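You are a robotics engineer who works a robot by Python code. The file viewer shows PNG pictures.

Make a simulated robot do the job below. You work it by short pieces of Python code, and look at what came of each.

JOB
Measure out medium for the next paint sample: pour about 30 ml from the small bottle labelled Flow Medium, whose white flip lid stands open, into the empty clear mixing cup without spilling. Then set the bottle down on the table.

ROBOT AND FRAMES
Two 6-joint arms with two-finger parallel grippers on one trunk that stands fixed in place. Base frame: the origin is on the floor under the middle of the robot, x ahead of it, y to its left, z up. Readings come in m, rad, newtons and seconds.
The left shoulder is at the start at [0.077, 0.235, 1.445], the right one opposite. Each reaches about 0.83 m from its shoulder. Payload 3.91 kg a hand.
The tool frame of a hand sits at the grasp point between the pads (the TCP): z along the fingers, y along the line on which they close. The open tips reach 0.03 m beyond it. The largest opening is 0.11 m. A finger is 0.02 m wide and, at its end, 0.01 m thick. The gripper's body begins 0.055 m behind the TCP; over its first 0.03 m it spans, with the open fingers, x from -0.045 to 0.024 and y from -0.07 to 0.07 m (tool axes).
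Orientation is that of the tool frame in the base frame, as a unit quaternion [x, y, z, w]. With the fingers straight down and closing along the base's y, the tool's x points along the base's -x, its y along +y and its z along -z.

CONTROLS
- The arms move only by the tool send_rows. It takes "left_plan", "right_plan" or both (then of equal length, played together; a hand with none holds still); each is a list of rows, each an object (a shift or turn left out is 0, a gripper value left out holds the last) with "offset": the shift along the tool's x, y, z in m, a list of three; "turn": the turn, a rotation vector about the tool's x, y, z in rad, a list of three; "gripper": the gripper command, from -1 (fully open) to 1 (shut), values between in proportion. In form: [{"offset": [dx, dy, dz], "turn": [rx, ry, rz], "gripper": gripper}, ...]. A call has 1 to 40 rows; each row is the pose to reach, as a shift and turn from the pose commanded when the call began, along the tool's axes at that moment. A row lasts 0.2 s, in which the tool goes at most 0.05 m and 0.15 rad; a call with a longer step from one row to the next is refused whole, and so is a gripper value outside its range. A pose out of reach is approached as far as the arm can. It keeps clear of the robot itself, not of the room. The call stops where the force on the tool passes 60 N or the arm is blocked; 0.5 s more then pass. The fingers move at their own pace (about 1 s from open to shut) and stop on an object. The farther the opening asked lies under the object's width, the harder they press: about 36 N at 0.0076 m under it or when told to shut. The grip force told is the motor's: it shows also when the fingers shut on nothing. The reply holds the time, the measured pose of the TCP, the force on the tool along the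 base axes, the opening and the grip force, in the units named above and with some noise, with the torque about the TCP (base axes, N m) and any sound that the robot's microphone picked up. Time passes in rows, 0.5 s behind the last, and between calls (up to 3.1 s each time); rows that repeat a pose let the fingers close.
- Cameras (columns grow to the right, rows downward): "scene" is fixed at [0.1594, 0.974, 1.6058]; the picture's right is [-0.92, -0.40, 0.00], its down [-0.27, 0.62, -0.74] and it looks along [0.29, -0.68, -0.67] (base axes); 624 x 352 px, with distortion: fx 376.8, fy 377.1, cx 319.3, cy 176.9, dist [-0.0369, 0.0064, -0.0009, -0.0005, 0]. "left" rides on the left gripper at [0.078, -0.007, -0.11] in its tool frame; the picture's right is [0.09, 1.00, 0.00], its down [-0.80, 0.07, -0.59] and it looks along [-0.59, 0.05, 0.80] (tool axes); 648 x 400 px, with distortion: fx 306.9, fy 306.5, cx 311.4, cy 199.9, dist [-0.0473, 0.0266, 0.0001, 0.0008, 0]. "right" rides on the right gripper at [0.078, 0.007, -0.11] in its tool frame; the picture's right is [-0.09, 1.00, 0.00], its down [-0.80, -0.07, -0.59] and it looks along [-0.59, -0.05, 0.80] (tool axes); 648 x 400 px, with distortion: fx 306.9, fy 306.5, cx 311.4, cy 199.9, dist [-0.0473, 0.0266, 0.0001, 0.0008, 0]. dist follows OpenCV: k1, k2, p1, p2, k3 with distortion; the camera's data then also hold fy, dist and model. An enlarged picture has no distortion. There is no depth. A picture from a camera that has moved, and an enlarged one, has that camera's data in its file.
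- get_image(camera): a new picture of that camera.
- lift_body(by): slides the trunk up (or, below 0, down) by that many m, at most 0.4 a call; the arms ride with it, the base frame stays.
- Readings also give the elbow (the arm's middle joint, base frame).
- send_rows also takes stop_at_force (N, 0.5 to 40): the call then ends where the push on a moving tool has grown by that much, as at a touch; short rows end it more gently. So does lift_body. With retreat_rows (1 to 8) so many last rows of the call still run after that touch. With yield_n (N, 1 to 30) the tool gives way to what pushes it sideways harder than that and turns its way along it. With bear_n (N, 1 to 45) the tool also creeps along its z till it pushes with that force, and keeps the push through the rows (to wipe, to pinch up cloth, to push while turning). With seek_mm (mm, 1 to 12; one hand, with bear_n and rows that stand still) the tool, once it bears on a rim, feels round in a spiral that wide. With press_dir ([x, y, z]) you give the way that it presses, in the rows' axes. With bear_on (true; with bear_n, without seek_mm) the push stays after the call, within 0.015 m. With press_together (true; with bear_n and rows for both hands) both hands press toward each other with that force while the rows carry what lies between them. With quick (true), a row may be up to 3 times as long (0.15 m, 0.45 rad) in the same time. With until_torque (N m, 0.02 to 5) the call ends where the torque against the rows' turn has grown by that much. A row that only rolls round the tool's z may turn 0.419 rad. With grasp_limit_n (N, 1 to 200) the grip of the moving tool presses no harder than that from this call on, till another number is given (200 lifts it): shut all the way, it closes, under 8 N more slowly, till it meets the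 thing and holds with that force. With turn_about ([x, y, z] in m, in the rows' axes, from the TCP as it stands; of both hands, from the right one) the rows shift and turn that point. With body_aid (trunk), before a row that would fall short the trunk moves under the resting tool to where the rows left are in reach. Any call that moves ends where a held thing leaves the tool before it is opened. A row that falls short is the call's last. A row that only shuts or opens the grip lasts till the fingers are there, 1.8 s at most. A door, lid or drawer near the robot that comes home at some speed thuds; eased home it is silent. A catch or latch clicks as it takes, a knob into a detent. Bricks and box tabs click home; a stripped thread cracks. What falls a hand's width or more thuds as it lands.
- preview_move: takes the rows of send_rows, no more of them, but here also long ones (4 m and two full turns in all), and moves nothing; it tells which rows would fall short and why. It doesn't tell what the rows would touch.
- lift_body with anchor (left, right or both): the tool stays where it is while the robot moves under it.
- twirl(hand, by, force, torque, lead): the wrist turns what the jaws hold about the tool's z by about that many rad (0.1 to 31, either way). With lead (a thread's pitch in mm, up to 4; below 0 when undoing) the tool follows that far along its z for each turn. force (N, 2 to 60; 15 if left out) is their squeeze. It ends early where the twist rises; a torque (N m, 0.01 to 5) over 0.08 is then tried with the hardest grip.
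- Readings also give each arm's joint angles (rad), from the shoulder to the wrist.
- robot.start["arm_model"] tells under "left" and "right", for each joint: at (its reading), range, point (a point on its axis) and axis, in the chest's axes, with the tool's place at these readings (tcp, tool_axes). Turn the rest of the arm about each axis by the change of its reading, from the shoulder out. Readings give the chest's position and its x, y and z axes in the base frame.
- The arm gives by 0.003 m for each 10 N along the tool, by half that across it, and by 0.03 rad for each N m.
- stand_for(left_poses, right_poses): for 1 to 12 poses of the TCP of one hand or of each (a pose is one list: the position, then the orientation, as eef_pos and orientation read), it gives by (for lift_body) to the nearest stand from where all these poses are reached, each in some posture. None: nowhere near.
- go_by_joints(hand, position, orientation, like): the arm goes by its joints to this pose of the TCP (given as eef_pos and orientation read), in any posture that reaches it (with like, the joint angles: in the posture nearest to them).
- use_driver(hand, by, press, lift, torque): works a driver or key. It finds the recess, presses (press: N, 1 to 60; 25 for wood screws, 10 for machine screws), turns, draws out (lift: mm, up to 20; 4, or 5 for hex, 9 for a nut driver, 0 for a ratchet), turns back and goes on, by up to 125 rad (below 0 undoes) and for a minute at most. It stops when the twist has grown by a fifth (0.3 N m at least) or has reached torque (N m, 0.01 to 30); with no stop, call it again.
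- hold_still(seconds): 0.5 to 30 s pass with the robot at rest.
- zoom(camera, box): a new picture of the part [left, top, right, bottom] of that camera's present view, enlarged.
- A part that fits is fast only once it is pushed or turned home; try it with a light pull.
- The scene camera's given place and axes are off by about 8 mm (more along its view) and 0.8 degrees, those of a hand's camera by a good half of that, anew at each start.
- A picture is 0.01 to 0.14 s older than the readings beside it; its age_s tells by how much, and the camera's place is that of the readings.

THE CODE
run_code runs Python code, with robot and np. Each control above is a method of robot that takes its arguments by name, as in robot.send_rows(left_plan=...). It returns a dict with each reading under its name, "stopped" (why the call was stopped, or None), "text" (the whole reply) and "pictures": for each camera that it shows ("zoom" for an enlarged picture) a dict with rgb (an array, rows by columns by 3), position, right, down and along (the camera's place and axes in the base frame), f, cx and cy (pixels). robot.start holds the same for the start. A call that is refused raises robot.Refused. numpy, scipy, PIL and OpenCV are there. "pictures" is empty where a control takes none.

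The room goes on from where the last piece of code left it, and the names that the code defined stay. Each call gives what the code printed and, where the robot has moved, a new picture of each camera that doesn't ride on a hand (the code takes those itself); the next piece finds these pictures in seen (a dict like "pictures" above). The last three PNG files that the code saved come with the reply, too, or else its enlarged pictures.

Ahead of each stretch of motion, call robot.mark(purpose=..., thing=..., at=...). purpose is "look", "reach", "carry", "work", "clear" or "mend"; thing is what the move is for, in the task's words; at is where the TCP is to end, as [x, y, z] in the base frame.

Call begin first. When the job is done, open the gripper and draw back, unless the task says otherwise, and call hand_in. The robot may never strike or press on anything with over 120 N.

Request:
begin()

```text
The code runs in /workdir/runs/start0.
t: 0.0
left_eef_pos: [0.3268, 0.4145, 1.2584]
left_orientation: [0.001, 1.0, 0.001, -0.001]
left_force: [0.7, 0.1, -0.3]
left_moment: [-0.02, 0.0, -0.03]
left_grip_width: 0.1099
left_gripper_force: 0.1
left_joint angles: [-0.178, 1.841, 0.0, 2.302, 1.656, -1.258, 0.695]
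left_elbow: [0.0986, 0.5708, 1.5342]
right_eef_pos: [0.5982, 0.0304, 1.1816]
right_orientation: [-0.001, 1.0, -0.001, 0.0]
right_force: [-0.4, 0.0, 0.3]
right_moment: [0.03, -0.03, -0.02]
right_grip_width: 0.11
right_gripper_force: 0.0
right_joint angles: [0.979, -0.323, 0.0, 1.082, -0.094, -2.018, 0.428]
right_elbow: [0.3492, -0.0857, 1.2633]
trunk travel left (down, up): [-0.94, 0.0]
chest position: [0.0041, 0.0031, 1.4469]
chest axes: [[1.0, -0.0002, -0.0034], [0.0002, 1.0, -0.0023], [0.0034, 0.0023, 1.0]]
at 0 s; pictures: scene
```

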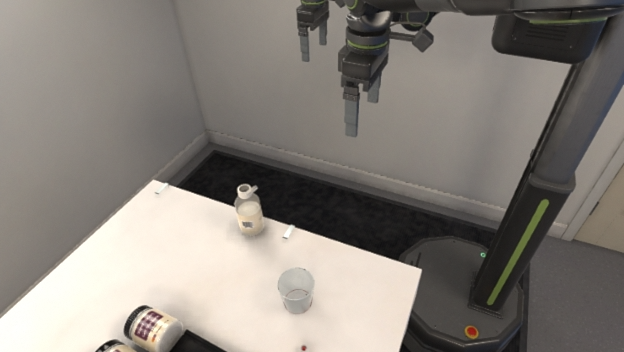

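```python
from PIL import Image
import json
print(robot.start.keys())
print(robot.start['arm_model'])
def save(p,name,scale=1):
    im=Image.fromarray(np.asarray(p['rgb']).astype(np.uint8))
    if scale!=1: im=im.resize((int(im.width*scale),int(im.height*scale)),Image.LANCZOS)
    im.save(name)
L=robot.get_image(camera='left'); R=robot.get_image(camera='right')
pl=L['pictures']['left']; pr=R['pictures']['right']
print({k:v for k,v in pl.items() if k!='rgb'})
print({k:v for k,v in pr.items() if k!='rgb'})
save(pl,'l.png',1.5); save(pr,'r.png',1.5)
z=robot.zoom(camera='scene',box=[200,170,360,330])
pz=z['pictures']['zoom']; print({k:v for k,v in pz.items() if k!='rgb'}, pz['rgb'].shape)
save(pz,'z.png')
```

```text
dict_keys(['stopped', 'text', 't', 'left_eef_pos', 'left_orientation', 'left_force', 'left_moment', 'left_grip_width', 'left_gripper_force', 'left_joint angles', 'left_elbow', 'right_eef_pos', 'right_orientation', 'right_force', 'right_moment', 'right_grip_width', 'right_gripper_force', 'right_joint angles', 'right_elbow', 'trunk travel left (down, up)', 'chest position', 'chest axes', 'pictures', 'arm_model'])
{'left': {'at': [-0.17872, 1.84132, 0.0, 2.30157, 1.65597, -1.25891, 0.69551], 'range': [[-1.15192, 2.96706], [-0.40143, 2.56563], [0.0, 0.0], [0.03491, 2.51327], [-2.86234, 2.86234], [-2.00713, 2.00713], [-3.00197, 3.00197]], 'point': [[0.0751, 0.1616, -0.0022], [0.0721, 0.2316, -0.0018], [0.0723, 0.3327, 0.0265], [0.0927, 0.5695, 0.089], [0.1738, 0.5279, 0.0624], [0.318, 0.4076, 0.0022], [0.3183, 0.4079, -0.0528]], 'axis': [[0.0008, -0.9683, -0.2497], [0.9846, 0.0444, -0.1688], [0.0, 0.0, 0.0], [-0.1745, 0.2654, -0.9482], [-0.7314, 0.6097, 0.3053], [-0.642, -0.7667, -0.0068], [-0.0056, -0.0042, 1.0]], 'slides': [False, False, False, False, False, False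, False], 'tcp': [0.3191, 0.4084, -0.1878], 'tool_axes': [[-1.0, 0.0017, -0.0056], [0.0016, 1.0, 0.0042], [0.0056, 0.0042, -1.0]]}, 'right': {'at': [0.9793, -0.32289, 0.0, 1.08228, -0.09407, -2.01743, 0.42813], 'range': [[-1.15192, 2.96706], [-0.40143, 2.56563], [0.0, 0.0], [0.03491, 2.51327], [-2.86234, 2.86234], [-2.00713, 2.00713], [-3.00197, 3.00197]], 'point': [[0.0751, -0.1684, -0.003], [0.0895, -0.2365, 0.0043], [0.1629, -0.1934, -0.0571], [0.3454, -0.0887, -0.1842], [0.4285, -0.0488, -0.1615], [0.5899, 0.0246, -0.0752], [0.5902, 0.0248, -0.1302]], 'axis': [[-0.0008, -0.9695, 0.2451], [-0.5549, -0.2035, -0.8066], [0.0, 0.0, 0.0], [0.4502, -0.8888, -0.0855], [0.8183, 0.3724, 0.4379], [0.4147, -0.91, -0.0011], [0.0055, 0.0037, -1.0]], 'slides': [False, False, False, False, False, False, False], 'tcp': [0.5909, 0.0253, -0.2652], 'tool_axes': [[-1.0, 0.0006, -0.0055], [0.0006, 1.0, 0.0037], [0.0055, 0.0037, -1.0]]}}
{'position': array([0.249 , 0.407 , 1.3696]), 'right': array([-8.580e-02,  9.963e-01, -5.000e-04]), 'down': array([0.8005, 0.0692, 0.5953]), 'along': array([ 0.5932,  0.0507, -0.8035]), 'f': 306.9, 'cx': 311.4, 'cy': 199.9, 'fy': 306.5, 'dist': array([-0.0473,  0.0266,  0.0001,  0.0008,  0.    ]), 'model': 'radial', 'age_s': 0.042}
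{'position': array([0.5219, 0.038 , 1.2911]), 'right': array([8.87e-02, 9.96e-01, 6.00e-04]), 'down': array([ 0.8022, -0.0717,  0.5927]), 'along': array([ 0.5904, -0.0521, -0.8054]), 'f': 306.9, 'cx': 311.4, 'cy': 199.9, 'fy': 306.5, 'dist': array([-0.0473,  0.0266,  0.0001,  0.0008,  0.    ]), 'model': 'radial', 'age_s': 0.046}
{'position': array([0.1594, 0.974 , 1.6058]), 'right': array([-0.9183, -0.3959,  0.    ]), 'down': array([-0.2656,  0.6162, -0.7415]), 'along': array([ 0.2935, -0.6809, -0.671 ]), 'f': 817.2, 'cx': 398.0, 'cy': 14.8, 'age_s': 0.061} (350, 624, 3)
at 0 s; pictures: l.png, r.png, z.png
```

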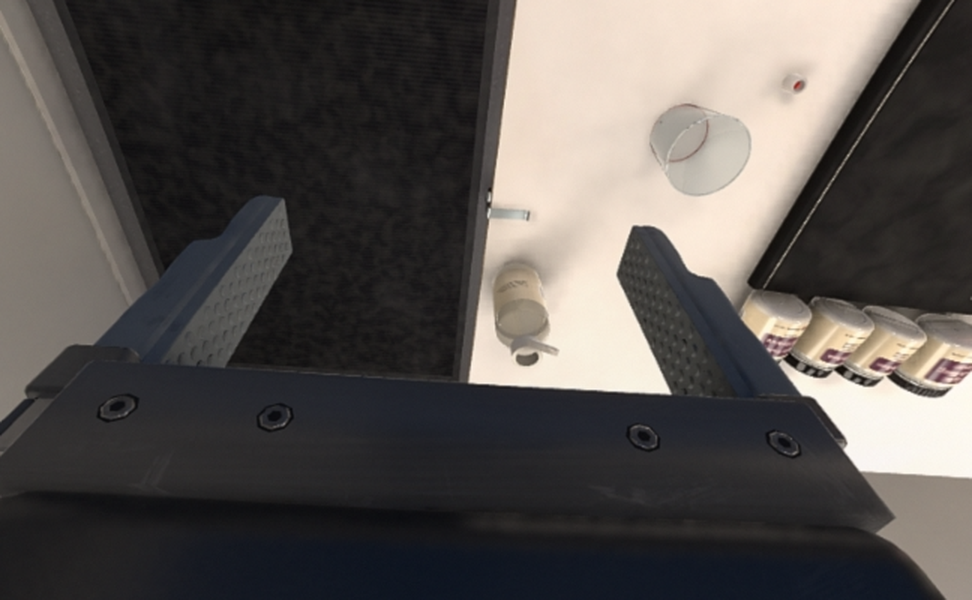

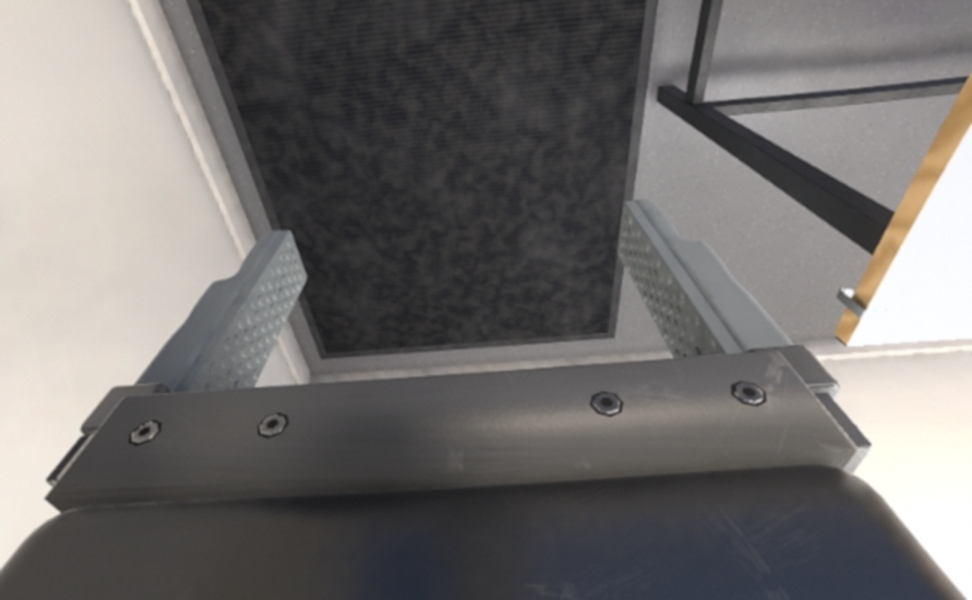

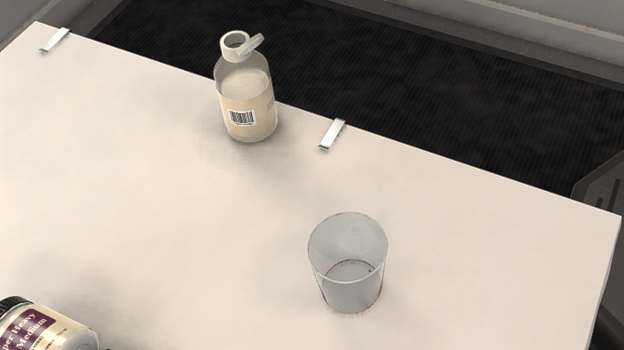

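```python
def zoom(cam,box,name):
    z=robot.zoom(camera=cam,box=box); p=z['pictures']['zoom']; save(p,name,1.5)
    print(name,{k:v for k,v in p.items() if k in('f','cx','cy')},p['rgb'].shape)
    return p
zsb=zoom('scene',[196,178,302,240],'zsb.png')
zsc=zoom('scene',[243,260,349,320],'zsc.png')
zlb=zoom('left',[288,168,412,248],'zlb.png')
```

```text
zsb.png {'f': 2118.7, 'cx': 708.7, 'cy': -6.3} (350, 624, 3)
zsc.png {'f': 2168.8, 'cx': 446.8, 'cy': -479.4} (350, 624, 3)
zlb.png {'f': 1516.7, 'cx': 132.0, 'cy': 158.4} (398, 648, 3)
at 0 s; pictures: zsb.png, zsc.png, zlb.png
```

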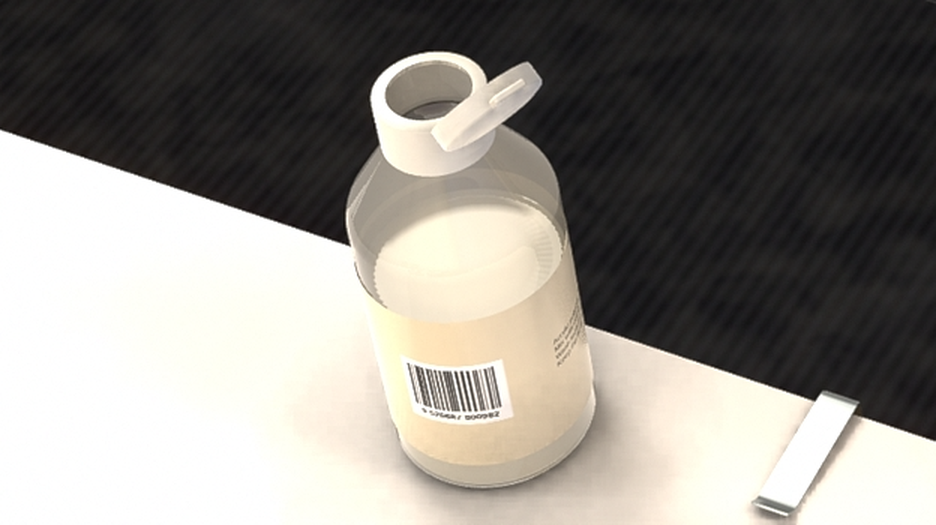

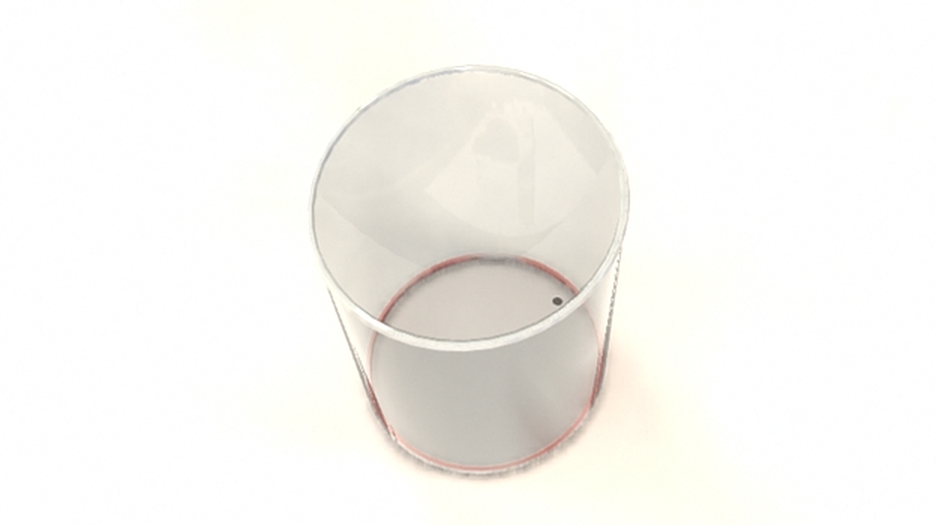

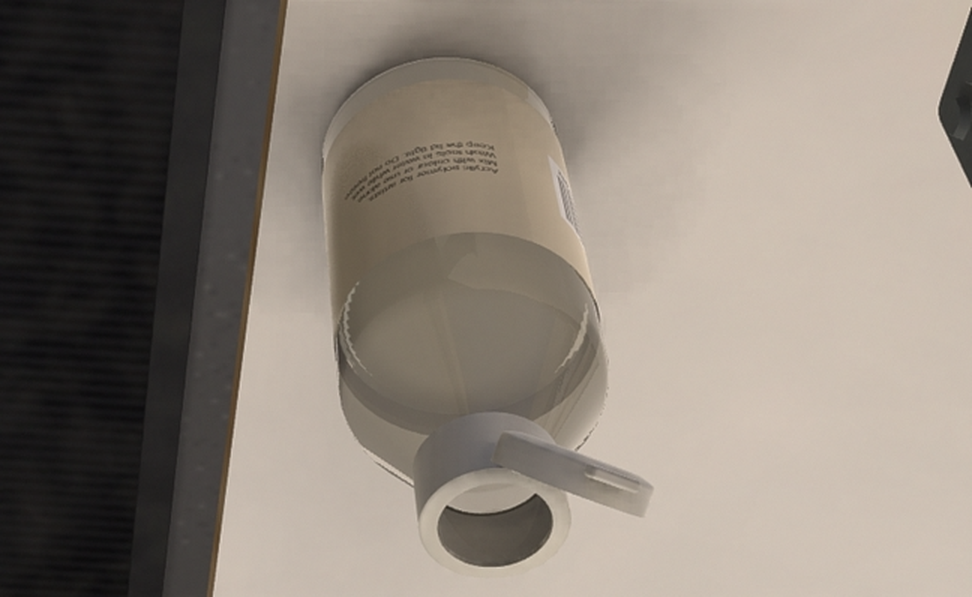

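```python
zlc=zoom('left',[412,62,524,134],'zlc.png')
zl2=zoom('left',[300,0,648,280],'zl2.png')
ps=robot.get_image(camera='scene')['pictures']['scene']; save(ps,'s.png',2)
```

```text
zlc.png {'f': 1641.9, 'cx': -526.2, 'cy': 753.0} (398, 648, 3)
zl2.png {'f': 427.5, 'cx': 168.1, 'cy': 284.4} (398, 648, 3)
at 0 s; pictures: zlc.png, zl2.png, s.png
```

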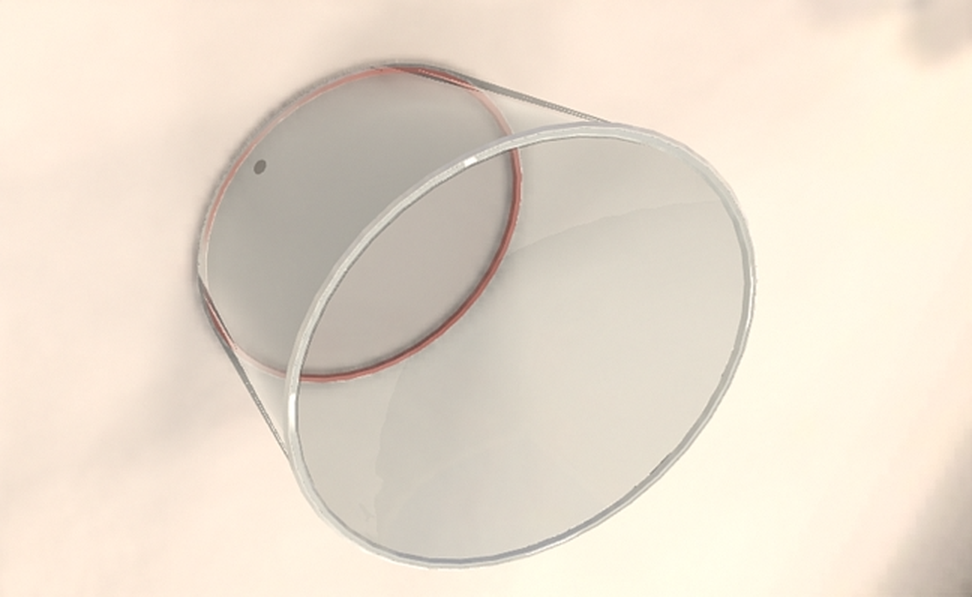

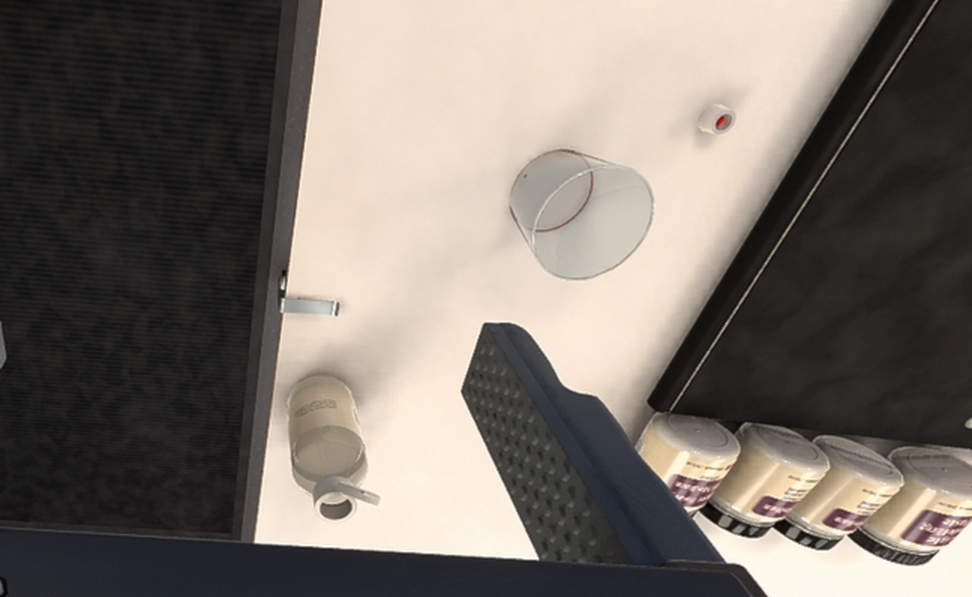

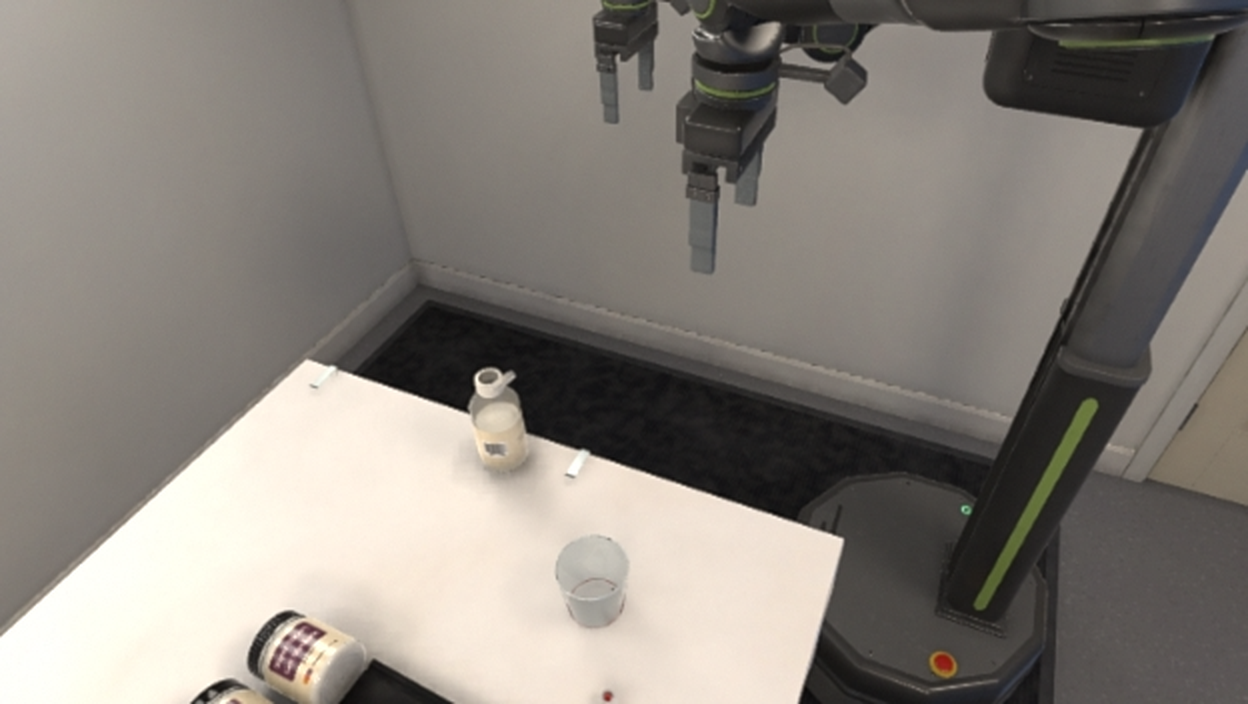

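```python
import cv2
from scipy.optimize import least_squares
from scipy.spatial.transform import Rotation as Rot
def ray(p,u,v,s=1.0):
    u=(u+0.5)/s-0.5; v=(v+0.5)/s-0.5
    if 'dist' in p:
        K=np.array([[p['f'],0,p['cx']],[0,p['fy'],p['cy']],[0,0,1]])
        x,y=cv2.undistortPoints(np.array([[[u,v]]],float),K,np.array(p['dist']))[0,0]
    else: x=(u-p['cx'])/p['f']; y=(v-p['cy'])/p['f']
    d=np.array(p['right'])*x+np.array(p['down'])*y+np.array(p['along'])
    return np.array(p['position']),d/np.linalg.norm(d)
def tri(*rs):
    A=np.zeros((3,3));b=np.zeros(3)
    for o,d in rs:
        M=np.eye(3)-np.outer(d,d);A+=M;b+=M@o
    X=np.linalg.solve(A,b)
    return X,[np.linalg.norm((np.eye(3)-np.outer(d,d))@(X-o)) for o,d in rs]
def proj(p,X,s=1.0):
    X=np.atleast_2d(X)-np.array(p['position'])
    z=X@np.array(p['along']);x=X@np.array(p['right'])/z;y=X@np.array(p['down'])/z
    if 'dist' in p:
        k1,k2,p1,p2,k3=p['dist'];r2=x*x+y*y;g=1+k1*r2+k2*r2*r2
        x,y=x*g+2*p1*x*y+p2*(r2+2*x*x),y*g+p1*(r2+2*y*y)+2*p2*x*y
    u=p['f']*x+p['cx'];v=p.get('fy',p['f'])*y+p['cy']
    return np.stack([(u+0.5)*s-0.5,(v+0.5)*s-0.5],1)
def onz(r,z):
    o,d=r;return o+d*(z-o[2])/d[2]
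np.set_printoptions(precision=4,suppress=True)
print('mouth',tri(ray(zsb,430,89,1.5),ray(zlb,495,523,1.5)))
print('lid tab',tri(ray(zsb,507,92,1.5),ray(zlb,612,478,1.5)))
print('cup rim',tri(ray(zsc,470,207,1.5),ray(zlc,521,346,1.5)))
print('cup bot',tri(ray(zsc,486,362,1.5),ray(zlc,361,224,1.5)))
print('cup dot',tri(ray(zsc,557,301,1.5),ray(zlc,260,167,1.5)))
print('clip tip',tri(ray(zsb,773,508,1.5),ray(zl2,337,309,1.5)))
print('red',tri(ray(ps,608,695,2),ray(zl2,722,121,1.5)))
```

```text
mouth (array([0.5498, 0.493 , 1.0388]), [np.float64(0.006570899533462194), np.float64(0.006570899533462171)])
lid tab (array([0.5157, 0.5061, 1.0619]), [np.float64(0.0062589259545369775), np.float64(0.0062589259545369575)])
cup rim (array([0.3608, 0.6287, 0.974 ]), [np.float64(0.004599313967431846), np.float64(0.004599313967431663)])
cup bot (array([0.3607, 0.628 , 0.9072]), [np.float64(0.005137652752778712), np.float64(0.005137652752778582)])
cup dot (array([0.3525, 0.6066, 0.9063]), [np.float64(0.005327295117308768), np.float64(0.005327295117308688)])
clip tip (array([0.4609, 0.4924, 0.9089]), [np.float64(0.006777645924518138), np.float64(0.006777645924518135)])
red (array([0.3062, 0.7139, 0.9218]), [np.float64(0.0039425570218844215), np.float64(0.003942557021884484)])
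at 0 s; pictures: none, as the robot has not moved
```

```python
AM=robot.start['arm_model']['left']
def fk(q,chest=None,am=AM):
    Rm=np.eye(3);t=np.zeros(3);pts=[]
    for i in range(7):
        p=np.array(am['point'][i]);a=np.array(am['axis'][i])
        pts.append(Rm@p+t)
        if np.linalg.norm(a)>0:
            Ri=Rot.from_rotvec(a/np.linalg.norm(a)*(q[i]-am['at'][i])).as_matrix()
            t=t+Rm@(p-Ri@p);Rm=Rm@Ri
    P=Rm@np.array(am['tcp'])+t;A=Rm@np.array(am['tool_axes']).T
    C=np.array(robot.start['chest axes']).T;c=np.array(robot.start['chest position']) if chest is None else chest
    return C@P+c,C@A,[C@p+c for p in pts]
q0=np.array(AM['at']);print(fk(q0)[:2])
rng=np.array(AM['range']);idx=[0,1,3,4,5,6]
def ik(P,Rm,qi,chest=None):
    def f(x):
        q=np.zeros(7);q[idx]=x;p,A,_=fk(q,chest)
        return np.r_[p-P,0.3*Rot.from_matrix(A@Rm.T).as_rotvec()]
    r=least_squares(f,np.clip(qi[idx],rng[idx,0]+1e-4,rng[idx,1]-1e-4),bounds=(rng[idx,0],rng[idx,1]))
    q=np.zeros(7);q[idx]=r.x;return q,np.linalg.norm(r.fun)
def Rside(a,roll=0,pitch=0):
    a=np.radians(a);z=np.array([np.cos(a),np.sin(a),0]);x=np.array([0,0,1.]);y=np.cross(z,x)
    B=np.c_[x,y,z]
    return B@Rot.from_euler('z',roll,degrees=True).as_matrix()@Rot.from_euler('y',-pitch,degrees=True).as_matrix()
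rs=np.random.RandomState(0)
for a in (55,69,85):
    P=np.array([0.55,0.49,0.97]);sols=[]
    for k in range(30):
        q,e=ik(P,Rside(a),rs.uniform(rng[:,0],rng[:,1]))
        if e<1e-4 and not any(np.abs(q-s).max()<0.02 for s in sols): sols.append(q)
    for s in sols: print(a,s,'elbow',fk(s)[2][3])
```

```text
(array([0.3226, 0.411 , 1.2571]), array([[-1.    ,  0.0018,  0.0022],
       [ 0.0019,  1.    ,  0.0019],
       [-0.0022,  0.0019, -1.    ]]))
55 [ 0.2611  0.2131  0.      0.8286 -1.7033 -0.9495 -0.9781] elbow [0.1933 0.3044 1.1191]
55 [0.2607 0.2132 0.     0.8291 1.4384 0.9494 2.1633] elbow [0.1932 0.3044 1.1191]
69 [ 0.4177  0.1805  0.      0.5989 -1.6009 -1.1881 -0.9726] elbow [0.2462 0.2877 1.1382]
69 [0.4172 0.1806 0.     0.5999 1.5408 1.188  2.1685] elbow [0.246  0.2877 1.1381]
at 0 s; pictures: none, as the robot has not moved
```

```python
from scipy.spatial.transform import Slerp
B=np.array([0.55,0.493,0.97]);a=68
Rg=Rside(a);Ppre=B-0.13*Rg[:,2]+[0,0,0.045]
qA,e=ik(Ppre,Rg,np.array([0.4,0.18,0,0.6,1.54,1.19,2.17]));print(Ppre,qA,e)
for s in np.linspace(0,1,11):
    p,A,pts=fk(q0+(qA-q0)*s);print(round(s,1),p,'z',A[:,2],'cam',p+A@[0.078,0,-0.11])
print('cartesian')
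P0,R0,_=fk(q0);sl=Slerp([0,1],Rot.from_matrix([R0,Rg]));q=q0.copy()
for s in np.linspace(0,1,21):
    q,e=ik(P0+(Ppre-P0)*s,sl(s).as_matrix(),q);print(round(s,2),q,round(e,4))
C=np.array([0.361,0.628,1.02])
for aa in (68,80,90,100):
  for roll in (0,60,100):
    R_=Rside(aa,roll);P=C-0.075*Rside(aa)[:,1];q,e=ik(P,R_,qA);print(aa,roll,q,round(e,4),fk(q)[2][3])
```

```text
[0.5013 0.3725 1.015 ] [ 0.1549 -0.0549  0.      1.1864  1.4399  1.2549  1.8172] 3.221655120649853e-10
0.0 [0.3226 0.411  1.2571] z [ 0.0022  0.0019 -1.    ] cam [0.2444 0.4109 1.3669]
0.1 [0.3916 0.3898 1.2485] z [ 0.2875 -0.2719 -0.9184] cam [0.2868 0.3983 1.3329]
0.2 [0.4565 0.3849 1.2555] z [ 0.5609 -0.4347 -0.7046] cam [0.3342 0.3882 1.3123]
0.3 [0.5106 0.3984 1.2667] z [ 0.7829 -0.4584 -0.4207] cam [0.3806 0.3856 1.3003]
0.4 [0.5498 0.4262 1.2704] z [ 0.9281 -0.3472 -0.1349] cam [0.421  0.3913 1.2896]
0.5 [0.5726 0.4595 1.2581] z [ 0.9866 -0.1327  0.095 ] cam [0.4519 0.4014 1.2732]
0.6 [0.58   0.4868 1.2265] z [0.9627 0.137  0.2334] cam [0.472  0.4086 1.2465]
0.7 [0.5741 0.4974 1.1778] z [0.8703 0.4111 0.2714] cam [0.4817 0.4046 1.2096]
0.8 [0.5576 0.4834 1.1194] z [0.7284 0.6476 0.2239] cam [0.4821 0.3821 1.1667]
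0.9 [0.5328 0.4412 1.0616] z [0.5569 0.8217 0.1216] cam [0.4745 0.3374 1.125 ]
1.0 [0.5013 0.3725 1.015 ] z [0.3746 0.9272 0.    ] cam [0.4601 0.2705 1.093 ]
cartesian
0.0 [-0.1787  1.8413  0.      2.3016  1.656  -1.2589  0.6955] 0.0
0.05 [ 0.1262  1.3302  0.      2.2958  1.4459 -1.9065  0.6751] 0.0
0.1 [ 0.1323  1.2489  0.      2.2887  1.3516 -2.0071  0.5735] 0.0169
0.15 [ 0.0929  1.2409  0.      2.2864  1.2765 -2.0071  0.4606] 0.0405
0.2 [ 0.0558  1.2265  0.      2.2833  1.1901 -2.0071  0.3419] 0.0635
0.25 [ 0.0214  1.2013  0.      2.2771  1.0874 -2.0071  0.2123] 0.0857
0.3 [-0.0089  1.1547  0.      2.2631  0.9549 -2.0071  0.0607] 0.1066
0.35 [-0.0288  1.0362  0.      2.2212  0.7244 -2.0071 -0.163 ] 0.1254
0.4 [ 0.1259  0.0198  0.      2.0551 -0.9496 -2.0071 -1.1668] 0.0808
0.45 [ 0.1591  0.0418  0.      1.9859 -0.9668 -2.0071 -1.2295] 0.0568
0.5 [ 0.1909  0.0551  0.      1.9211 -0.9901 -2.0071 -1.2932] 0.0317
0.55 [ 0.2213  0.0618  0.      1.8589 -1.0173 -2.0071 -1.3549] 0.0058
0.6 [ 0.2129  0.0278  0.      1.7944 -1.0889 -1.9154 -1.3908] 0.0
0.65 [ 0.1952 -0.0077  0.      1.7268 -1.1664 -1.8048 -1.4086] 0.0
0.7 [ 0.1797 -0.0341  0.      1.6566 -1.2402 -1.702  -1.4162] 0.0
0.75 [ 0.1669 -0.0524  0.      1.5842 -1.3129 -1.6075 -1.4157] 0.0
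0.8 [ 0.1572 -0.0636  0.      1.5094 -1.386  -1.5211 -1.4083] 0.0
0.85 [ 0.151  -0.0686  0.      1.4324 -1.4606 -1.4428 -1.3949] 0.0
0.9 [ 0.1484 -0.0683  0.      1.353  -1.5377 -1.3724 -1.3762] 0.0
0.95 [ 0.1498 -0.0635  0.      1.271  -1.6179 -1.3098 -1.3526] 0.0
1.0 [ 0.1552 -0.0549  0.      1.1861 -1.7016 -1.255  -1.3244] 0.0
68 0 [-0.3593  0.5774  0.      1.4226  1.9198  1.0693  2.1125] 0.0 [-0.0246  0.422   1.1656]
68 60 [-0.3592  0.5773  0.      1.4223  1.9196  1.0692  1.0655] 0.0 [-0.0245  0.422   1.1656]
68 100 [-0.3592  0.5773  0.      1.4221  1.9195  1.0691  0.3676] 0.0 [-0.0246  0.422   1.1656]
80 0 [-0.2874  0.5153  0.      1.4316  1.9924  1.2739  1.988 ] 0.0 [-0.0022  0.405   1.1482]
80 60 [-0.2873  0.5152  0.      1.4313  1.9923  1.2738  0.941 ] 0.0 [-0.0021  0.405   1.1482]
80 100 [-0.2874  0.5151  0.      1.4312  1.9922  1.2737  0.243 ] 0.0 [-0.0021  0.4049  1.1482]
90 0 [-0.2122  0.4726  0.      1.4065  2.0249  1.4457  1.9243] 0.0 [0.0233 0.3931 1.1362]
90 60 [-0.2121  0.4725  0.      1.4062  2.0248  1.4456  0.8774] 0.0 [0.0234 0.3931 1.1362]
90 100 [-0.2121  0.4725  0.      1.4061  2.0248  1.4455  0.1794] 0.0 [0.0233 0.393  1.1362]
100 0 [-0.126   0.4414  0.      1.352   2.0499  1.6137  1.8901] 0.0 [0.0538 0.3842 1.128 ]
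100 60 [-0.1259  0.4413  0.      1.3516  2.0498  1.6136  0.8431] 0.0 [0.0538 0.3841 1.128 ]
100 100 [-0.126   0.4413  0.      1.3515  2.0498  1.6135  0.1451] 0.0 [0.0538 0.3841 1.128 ]
at 0 s; pictures: none, as the robot has not moved
```

```python
hp=np.array([[x,y,z] for x in(-0.01,0.01) for y in(-0.07,-0.055,0.055,0.07) for z in(0.03,0,-0.03)]+[[x,y,z] for x in(-0.045,0.024) for y in(-0.07,0,0.07) for z in(-0.055,-0.1)])
def clr(P,A):
    W=P+hp@A.T;dr=np.maximum(np.hypot(W[:,0]-0.545,W[:,1]-0.495)-0.035,0);dz=np.maximum(W[:,2]-1.07,0)
    return np.hypot(dr,dz).min()
Rg=Rside(69)
for back,up in((0.13,0.045),(0.14,0.06),(0.15,0.07),(0.16,0.06)):
    Ppre=B-back*Rg[:,2]+[0,0,up];qA,e=ik(Ppre,Rg,qA)
    print(back,up,Ppre,qA,min(clr(*fk(q0+(qA-q0)*s)[:2]) for s in np.linspace(0,1,101)))
```

```text
0.13 0.045 [0.5034 0.3716 1.015 ] [ 0.1715 -0.0557  0.      1.1657  1.4443  1.2773  1.8201] 0.001610836596395826
0.14 0.06 [0.4998 0.3623 1.03  ] [ 0.149  -0.0821  0.      1.2443  1.4345  1.2726  1.7604] 0.011897661060574488
0.15 0.07 [0.4962 0.353  1.04  ] [ 0.1328 -0.1084  0.      1.2955  1.4188  1.27    1.7229] 0.02272621684688571
0.16 0.06 [0.4927 0.3436 1.03  ] [ 0.1312 -0.1271  0.      1.2583  1.3895  1.2812  1.7618] 0.01789674509795026
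at 0 s; pictures: none, as the robot has not moved
```

```python
for back,up in((0.13,0.10),(0.13,0.12),(0.14,0.12),(0.15,0.11),(0.13,0.14)):
    Ppre=B-back*Rg[:,2]+[0,0,up];qA,e=ik(Ppre,Rg,qA)
    print(back,up,Ppre,qA,min(clr(*fk(q0+(qA-q0)*s)[:2]) for s in np.linspace(0,1,101)))
def pose7(P,Rm): return [float(v) for v in P]+[float(v) for v in Rot.from_matrix(Rm).as_quat()]
r=robot.stand_for(left_poses=[pose7(B-0.14*Rg[:,2]+[0,0,0.12],Rg),pose7(B-0.07*Rg[:,2],Rg),pose7(B-[0,0,0.01],Rg),pose7(C-0.075*Rside(85)[:,1],Rside(85,90))]);print(r)
```

```text
0.13 0.1 [0.5034 0.3716 1.07  ] [ 0.1364 -0.0699  0.      1.4012  1.4913  1.2501  1.61  ] 0.04000045855037346
0.13 0.12 [0.5034 0.3716 1.09  ] [ 0.1322 -0.0743  0.      1.4749  1.5101  1.2445  1.5366] 0.05590171431086869
0.14 0.12 [0.4998 0.3623 1.09  ] [ 0.123  -0.1005  0.      1.4828  1.4834  1.2439  1.5375] 0.0605091569736599
0.15 0.11 [0.4962 0.353  1.08  ] [ 0.1153 -0.1235  0.      1.4537  1.4481  1.2474  1.5756] 0.05660052031635263
0.13 0.14 [0.5034 0.3716 1.11  ] [ 0.1321 -0.0782  0.      1.5436  1.5296  1.2412  1.4642] 0.07195736024098506
{'stopped': None, 'text': 'by: -0.2', 'by': -0.2, 'pictures': {}}
at 0 s; pictures: scene
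```

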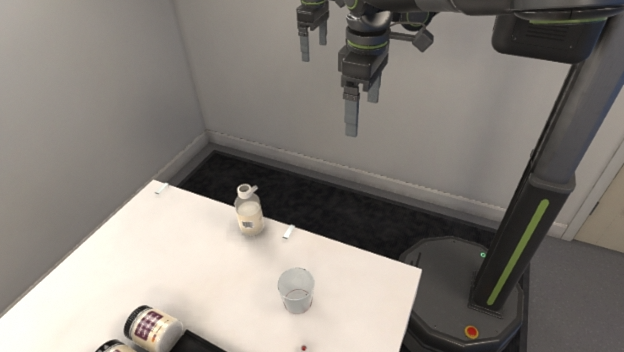

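```python
for nm,P,Rm in (('pre',B-0.14*Rg[:,2]+[0,0,0.12],Rg),('pre hi',B-0.13*Rg[:,2]+[0,0,0.22],Rg),('pre hi2',B-0.12*Rg[:,2]+[0,0,0.27],Rg),('mid',B-0.07*Rg[:,2],Rg),('grasp',B-[0,0,0.01],Rg),('grasp2',B,Rg),('lift',B+[0,0,0.05],Rg),('pour0',C-0.075*Rside(85)[:,1],Rside(85,0)),('pour',C-0.075*Rside(85)[:,1],Rside(85,90)),('pour',C-0.075*Rside(85)[:,1],Rside(85,110))):
    print(nm,robot.stand_for(left_poses=[pose7(P,Rm)])['text'])
```

```text
pre by: 0.0
pre hi by: 0.0
pre hi2 by: 0.0
mid by: -0.2
grasp by: -0.2
grasp2 by: -0.2
lift by: -0.2
pour0 by: 0.0
pour by: 0.0
pour by: 0.0
at 0 s; pictures: scene
```

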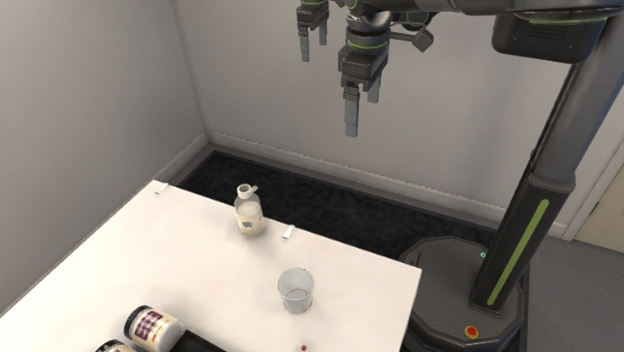

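```python
c0=np.array(robot.start['chest position'])
print('table corners',onz(ray(ps,843,540,2),0.903),onz(ray(ps,308,360,2),0.903),onz(ray(ps,800,700,2),0.903))
for dz in(-0.15,-0.2):
    ch=c0+[0,0,dz]
    for nm,P,Rm in(('pre',B-0.13*Rg[:,2]+[0,0,0.05],Rg),('g',B,Rg),('p69',C-0.075*Rside(69)[:,1],Rside(69,90)),('p85',C-0.075*Rside(85)[:,1],Rside(85,90)),('p100',C-0.075*Rside(100)[:,1],Rside(100,90))):
        q,e=ik(P,Rm,qA,ch);print(dz,nm,q,round(e,4),'elbow',fk(q,ch)[2][3])
    Phi=B-0.13*Rg[:,2]+[0,0,0.05-dz];qh,e=ik(Phi,Rg,qA);print(Phi,qh,e)
    for s in np.linspace(0,1,6):
        p,A,pts=fk(q0+(qh-q0)*s);print('  ',p,A[:,2],pts[5])
```

```text
table corners [0.1411 0.451  0.903 ] [0.8837 0.4537 0.903 ] [0.1402 0.6409 0.903 ]
-0.15 pre [ 0.155  -0.085   0.      1.7245  1.5913  1.2461  1.2502] 0.0 elbow [0.1527 0.2032 0.9524]
-0.15 g [0.2548 0.246  0.     1.3817 1.8405 1.2223 1.5033] 0.0 elbow [0.1912 0.3157 0.9711]
-0.15 p69 [-0.533   0.9346  0.      1.9372  2.3625  1.3817  0.2935] 0.0 elbow [-0.05    0.5088  1.1151]
-0.15 p85 [-0.367   0.7903  0.      1.9372  2.3264  1.6515  0.0928] 0.0 elbow [-0.0159  0.4799  1.0614]
-0.15 p100 [-0.2049  0.684   0.      1.8694  2.2333  1.8822 -0.0358] 0.0 elbow [0.0308 0.4551 1.0257]
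[0.5034 0.3716 1.17  ] [ 0.155  -0.085   0.      1.7245  1.5913  1.2461  1.2502] 1.1970795355749936e-10
   [0.3226 0.411  1.2571] [ 0.0022  0.0019 -1.    ] [0.3222 0.4106 1.4471]
   [0.4326 0.3407 1.2623] [ 0.5076 -0.5204 -0.6867] [0.3361 0.4395 1.3928]
   [0.5163 0.3375 1.3164] [ 0.847  -0.5308 -0.031 ] [0.3553 0.4383 1.3223]
   [0.551  0.3896 1.3339] [ 0.8944 -0.0419  0.4453] [0.381  0.3975 1.2493]
   [0.542  0.4244 1.2732] [0.6937 0.5805 0.4265] [0.4102 0.3141 1.1923]
   [0.5034 0.3716 1.17  ] [0.3584 0.9336 0.    ] [0.4353 0.1942 1.1701]
-0.2 pre [ 0.2002 -0.083   0.      1.8498  1.6443  1.269   1.0745] 0.0 elbow [0.1681 0.203  0.9059]
-0.2 g [0.2654 0.278  0.     1.5337 1.9251 1.2687 1.3388] 0.0 elbow [0.1949 0.3263 0.9251]
-0.2 p69 [-0.6015  1.1445  0.      2.0632  2.5274  1.5252  0.3452] 0.0 elbow [-0.0379  0.5459  1.1286]
-0.2 p85 [-0.3888  0.952   0.      2.0649  2.4659  1.7855  0.0763] 0.0 elbow [-0.01    0.5164  1.0543]
-0.2 p100 [-0.2018  0.8081  0.      1.9956  2.323   1.9982 -0.111 ] 0.0 elbow [0.0359 0.4872 1.0046]
[0.5034 0.3716 1.22  ] [ 0.2002 -0.083   0.      1.8498  1.6443  1.269   1.0745] 1.4501548570421782e-13
   [0.3226 0.411  1.2571] [ 0.0022  0.0019 -1.    ] [0.3222 0.4106 1.4471]
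   [0.4287 0.3297 1.268 ] [ 0.5002 -0.5426 -0.6749] [0.3336 0.4327 1.3962]
   [0.5084 0.3171 1.3365] [ 0.8206 -0.5714  0.0145] [0.3524 0.4256 1.3337]
   [0.5408 0.3686 1.3717] [ 0.851  -0.0747  0.5198] [0.3791 0.3828 1.273 ]
   [0.5343 0.4126 1.3228] [0.6568 0.5743 0.4888] [0.4095 0.3034 1.23  ]
   [0.5034 0.3716 1.22  ] [0.3584 0.9336 0.    ] [0.4353 0.1942 1.2201]
at 0 s; pictures: none, as the robot has not moved
```

```python
ps0=ps; pl0=pl; start_pose=(np.array(robot.start['left_eef_pos']),Rot.from_quat(robot.start['left_orientation']).as_matrix())
zs_fing0=robot.zoom(camera='scene',box=[280,15,410,145])['pictures']['zoom']
Phi=B-0.13*Rg[:,2]+[0,0,0.155];qh,e=ik(Phi,Rg,qA)
robot.mark(purpose='reach',thing='Flow Medium bottle',at=[float(v) for v in B])
r=robot.go_by_joints(hand='left',position=[float(v) for v in Phi],orientation=[float(v) for v in Rot.from_matrix(Rg).as_quat()],like=[float(v) for v in qh])
print(r['text'])
g=robot.get_image(camera='left');pl1=g['pictures']['left'];save(pl1,'l.png',1.5)
```

```text
t: 4.8
left_eef_pos: [0.5047, 0.3724, 1.1264]
left_orientation: [0.584, 0.4, 0.582, -0.4]
left_force: [0.4, 0.3, -0.8]
left_moment: [-0.01, -0.01, 0.03]
left_grip_width: 0.1099
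left_gripper_force: 0.0
left_joint angles: [0.122, -0.087, 0.0, 1.604, 1.538, 1.236, 1.414]
left_elbow: [0.1398, 0.204, 1.1009]
right_eef_pos: [0.5981, 0.0307, 1.1814]
right_orientation: [-0.001, 1.0, -0.001, 0.0]
right_force: [-0.4, 0.3, 0.4]
right_moment: [0.01, -0.01, -0.02]
right_grip_width: 0.11
right_gripper_force: 0.2
right_joint angles: [0.981, -0.326, 0.0, 1.08, -0.098, -2.018, 0.431]
right_elbow: [0.3495, -0.0876, 1.2632]
trunk travel left (down, up): [-0.94, 0.0]
chest position: [0.0061, 0.0011, 1.4476]
chest axes: [[1.0, 0.0, -0.004], [0.0, 1.0, -0.001], [0.004, 0.001, 1.0]]
at 5 s; pictures: scene, l.png
```

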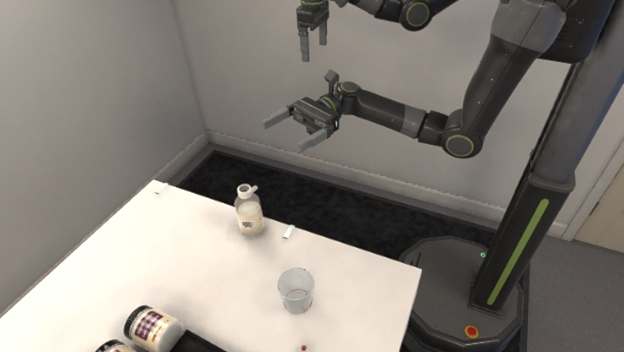

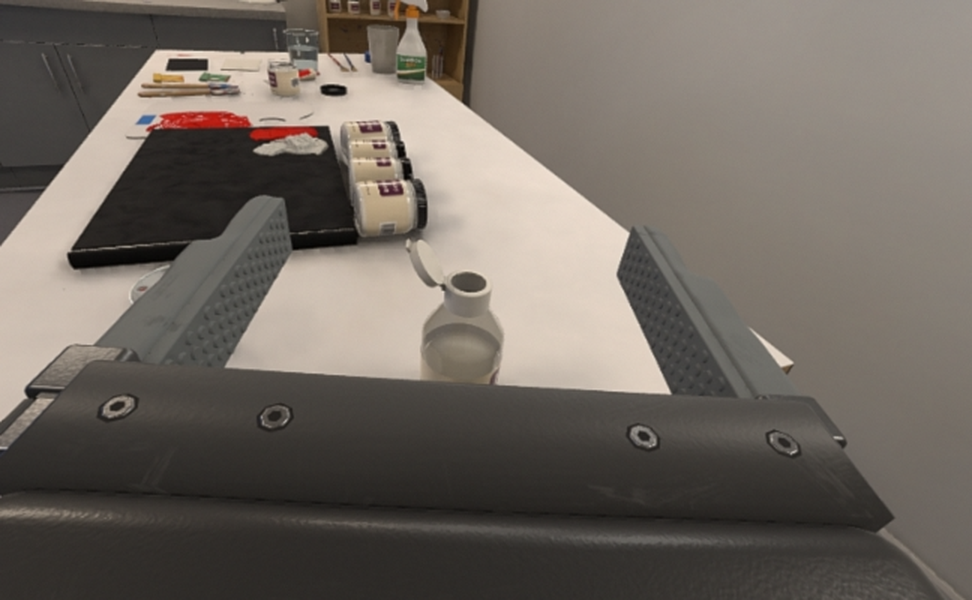

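```python
def cur(r): return np.array(r['left_eef_pos']),Rot.from_quat(r['left_orientation']).as_matrix()
pose1=cur(r)
zl1b=zoom('left',[230,152,400,258],'a.png')
zl1f=zoom('left',[80,0,320,110],'b.png')
zs_fing1=zoom('scene',[250,95,356,155],'c.png')
```

```text
a.png {'f': 1144.5, 'cx': 310.5, 'cy': 179.5} (398, 648, 3)
b.png {'f': 810.2, 'cx': 625.2, 'cy': 558.1} (398, 648, 3)
c.png {'f': 2196.3, 'cx': 407.1, 'cy': 477.8} (350, 624, 3)
at 5 s; pictures: a.png, b.png, c.png
```

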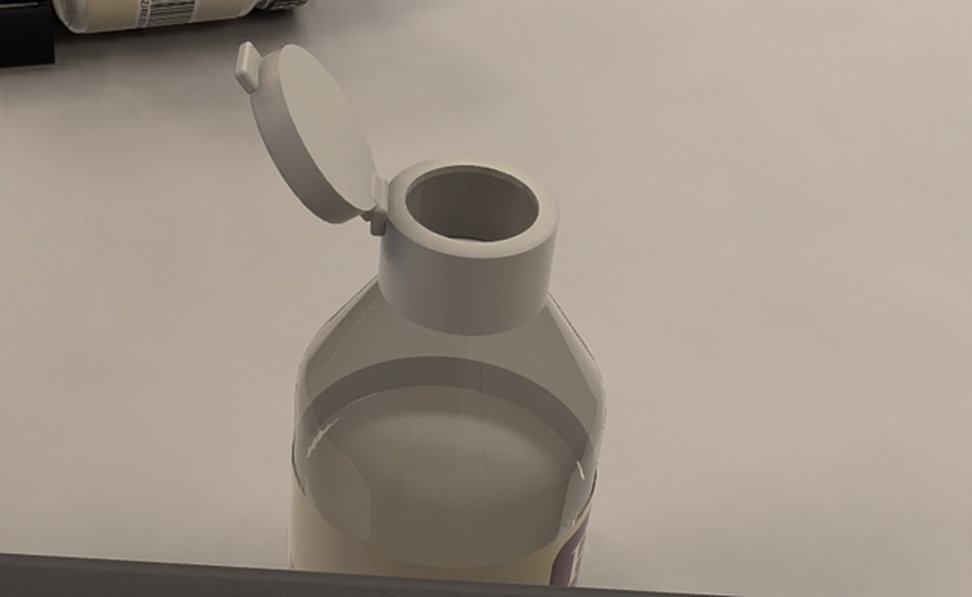

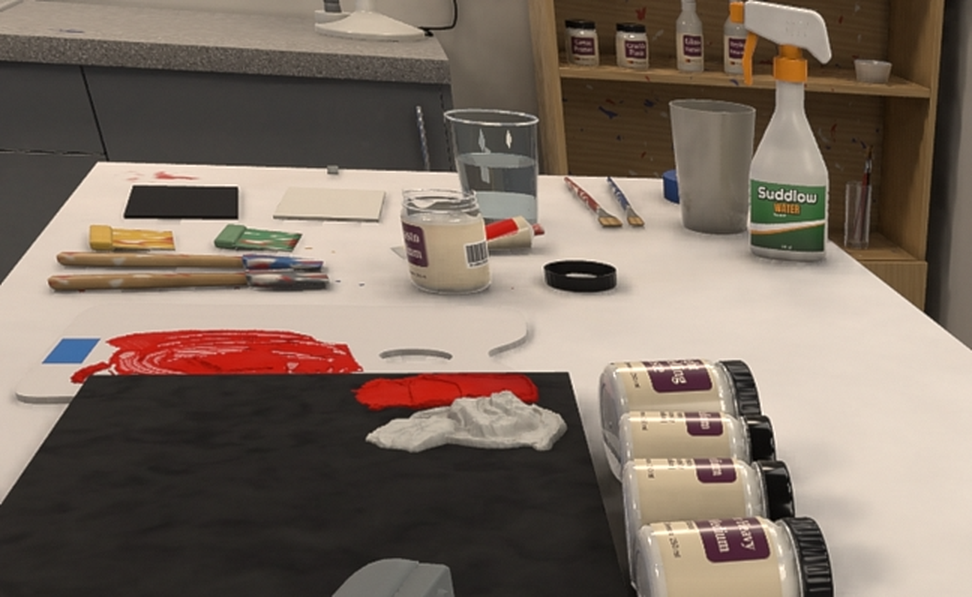

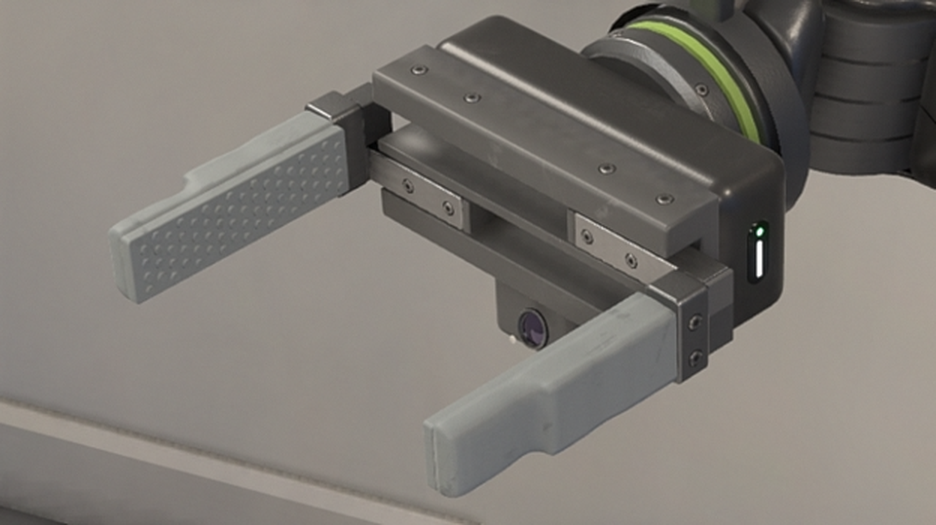

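```python
r=robot.lift_body(by=-0.10);print(r['text']);pose2=cur(r)
g=robot.get_image(camera='left');pl2=g['pictures']['left'];save(pl2,'l.png',1.5)
zl2b=zoom('left',[200,50,430,250],'a.png')
u=proj(ps0,pose2[0])[0]
zs_fing2=zoom('scene',[int(u[0]-40),int(u[1]-38),int(u[0]+66),int(u[1]+22)],'c.png')
```

```text
t: 6.6
left_eef_pos: [0.5038, 0.3717, 1.0263]
left_orientation: [0.584, 0.401, 0.582, -0.399]
left_force: [-0.2, 0.3, 0.8]
left_moment: [0.0, 0.01, 0.04]
left_grip_width: 0.1099
left_gripper_force: 0.0
left_joint angles: [0.12, -0.089, 0.0, 1.604, 1.538, 1.234, 1.415]
left_elbow: [0.142, 0.2035, 1.0032]
right_eef_pos: [0.598, 0.0316, 1.0823]
right_orientation: [0.0, 1.0, -0.001, 0.0]
right_force: [-0.1, -1.3, 0.2]
right_moment: [0.01, 0.01, -0.01]
right_grip_width: 0.11
right_gripper_force: 0.1
right_joint angles: [0.981, -0.326, 0.0, 1.08, -0.098, -2.019, 0.429]
right_elbow: [0.3483, -0.0857, 1.1626]
trunk travel left (down, up): [-0.84, 0.1]
chest position: [0.005, 0.0021, 1.3485]
chest axes: [[1.0, 0.0, -0.0037], [0.0, 1.0, -0.0009], [0.0037, 0.0009, 1.0]]
a.png {'f': 601.6, 'cx': 317.0, 'cy': 298.6} (398, 648, 3)
c.png {'f': 2196.3, 'cx': 430.5, 'cy': 302.7} (350, 624, 3)
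at 7 s; pictures: scene, l.png, a.png, c.png
```

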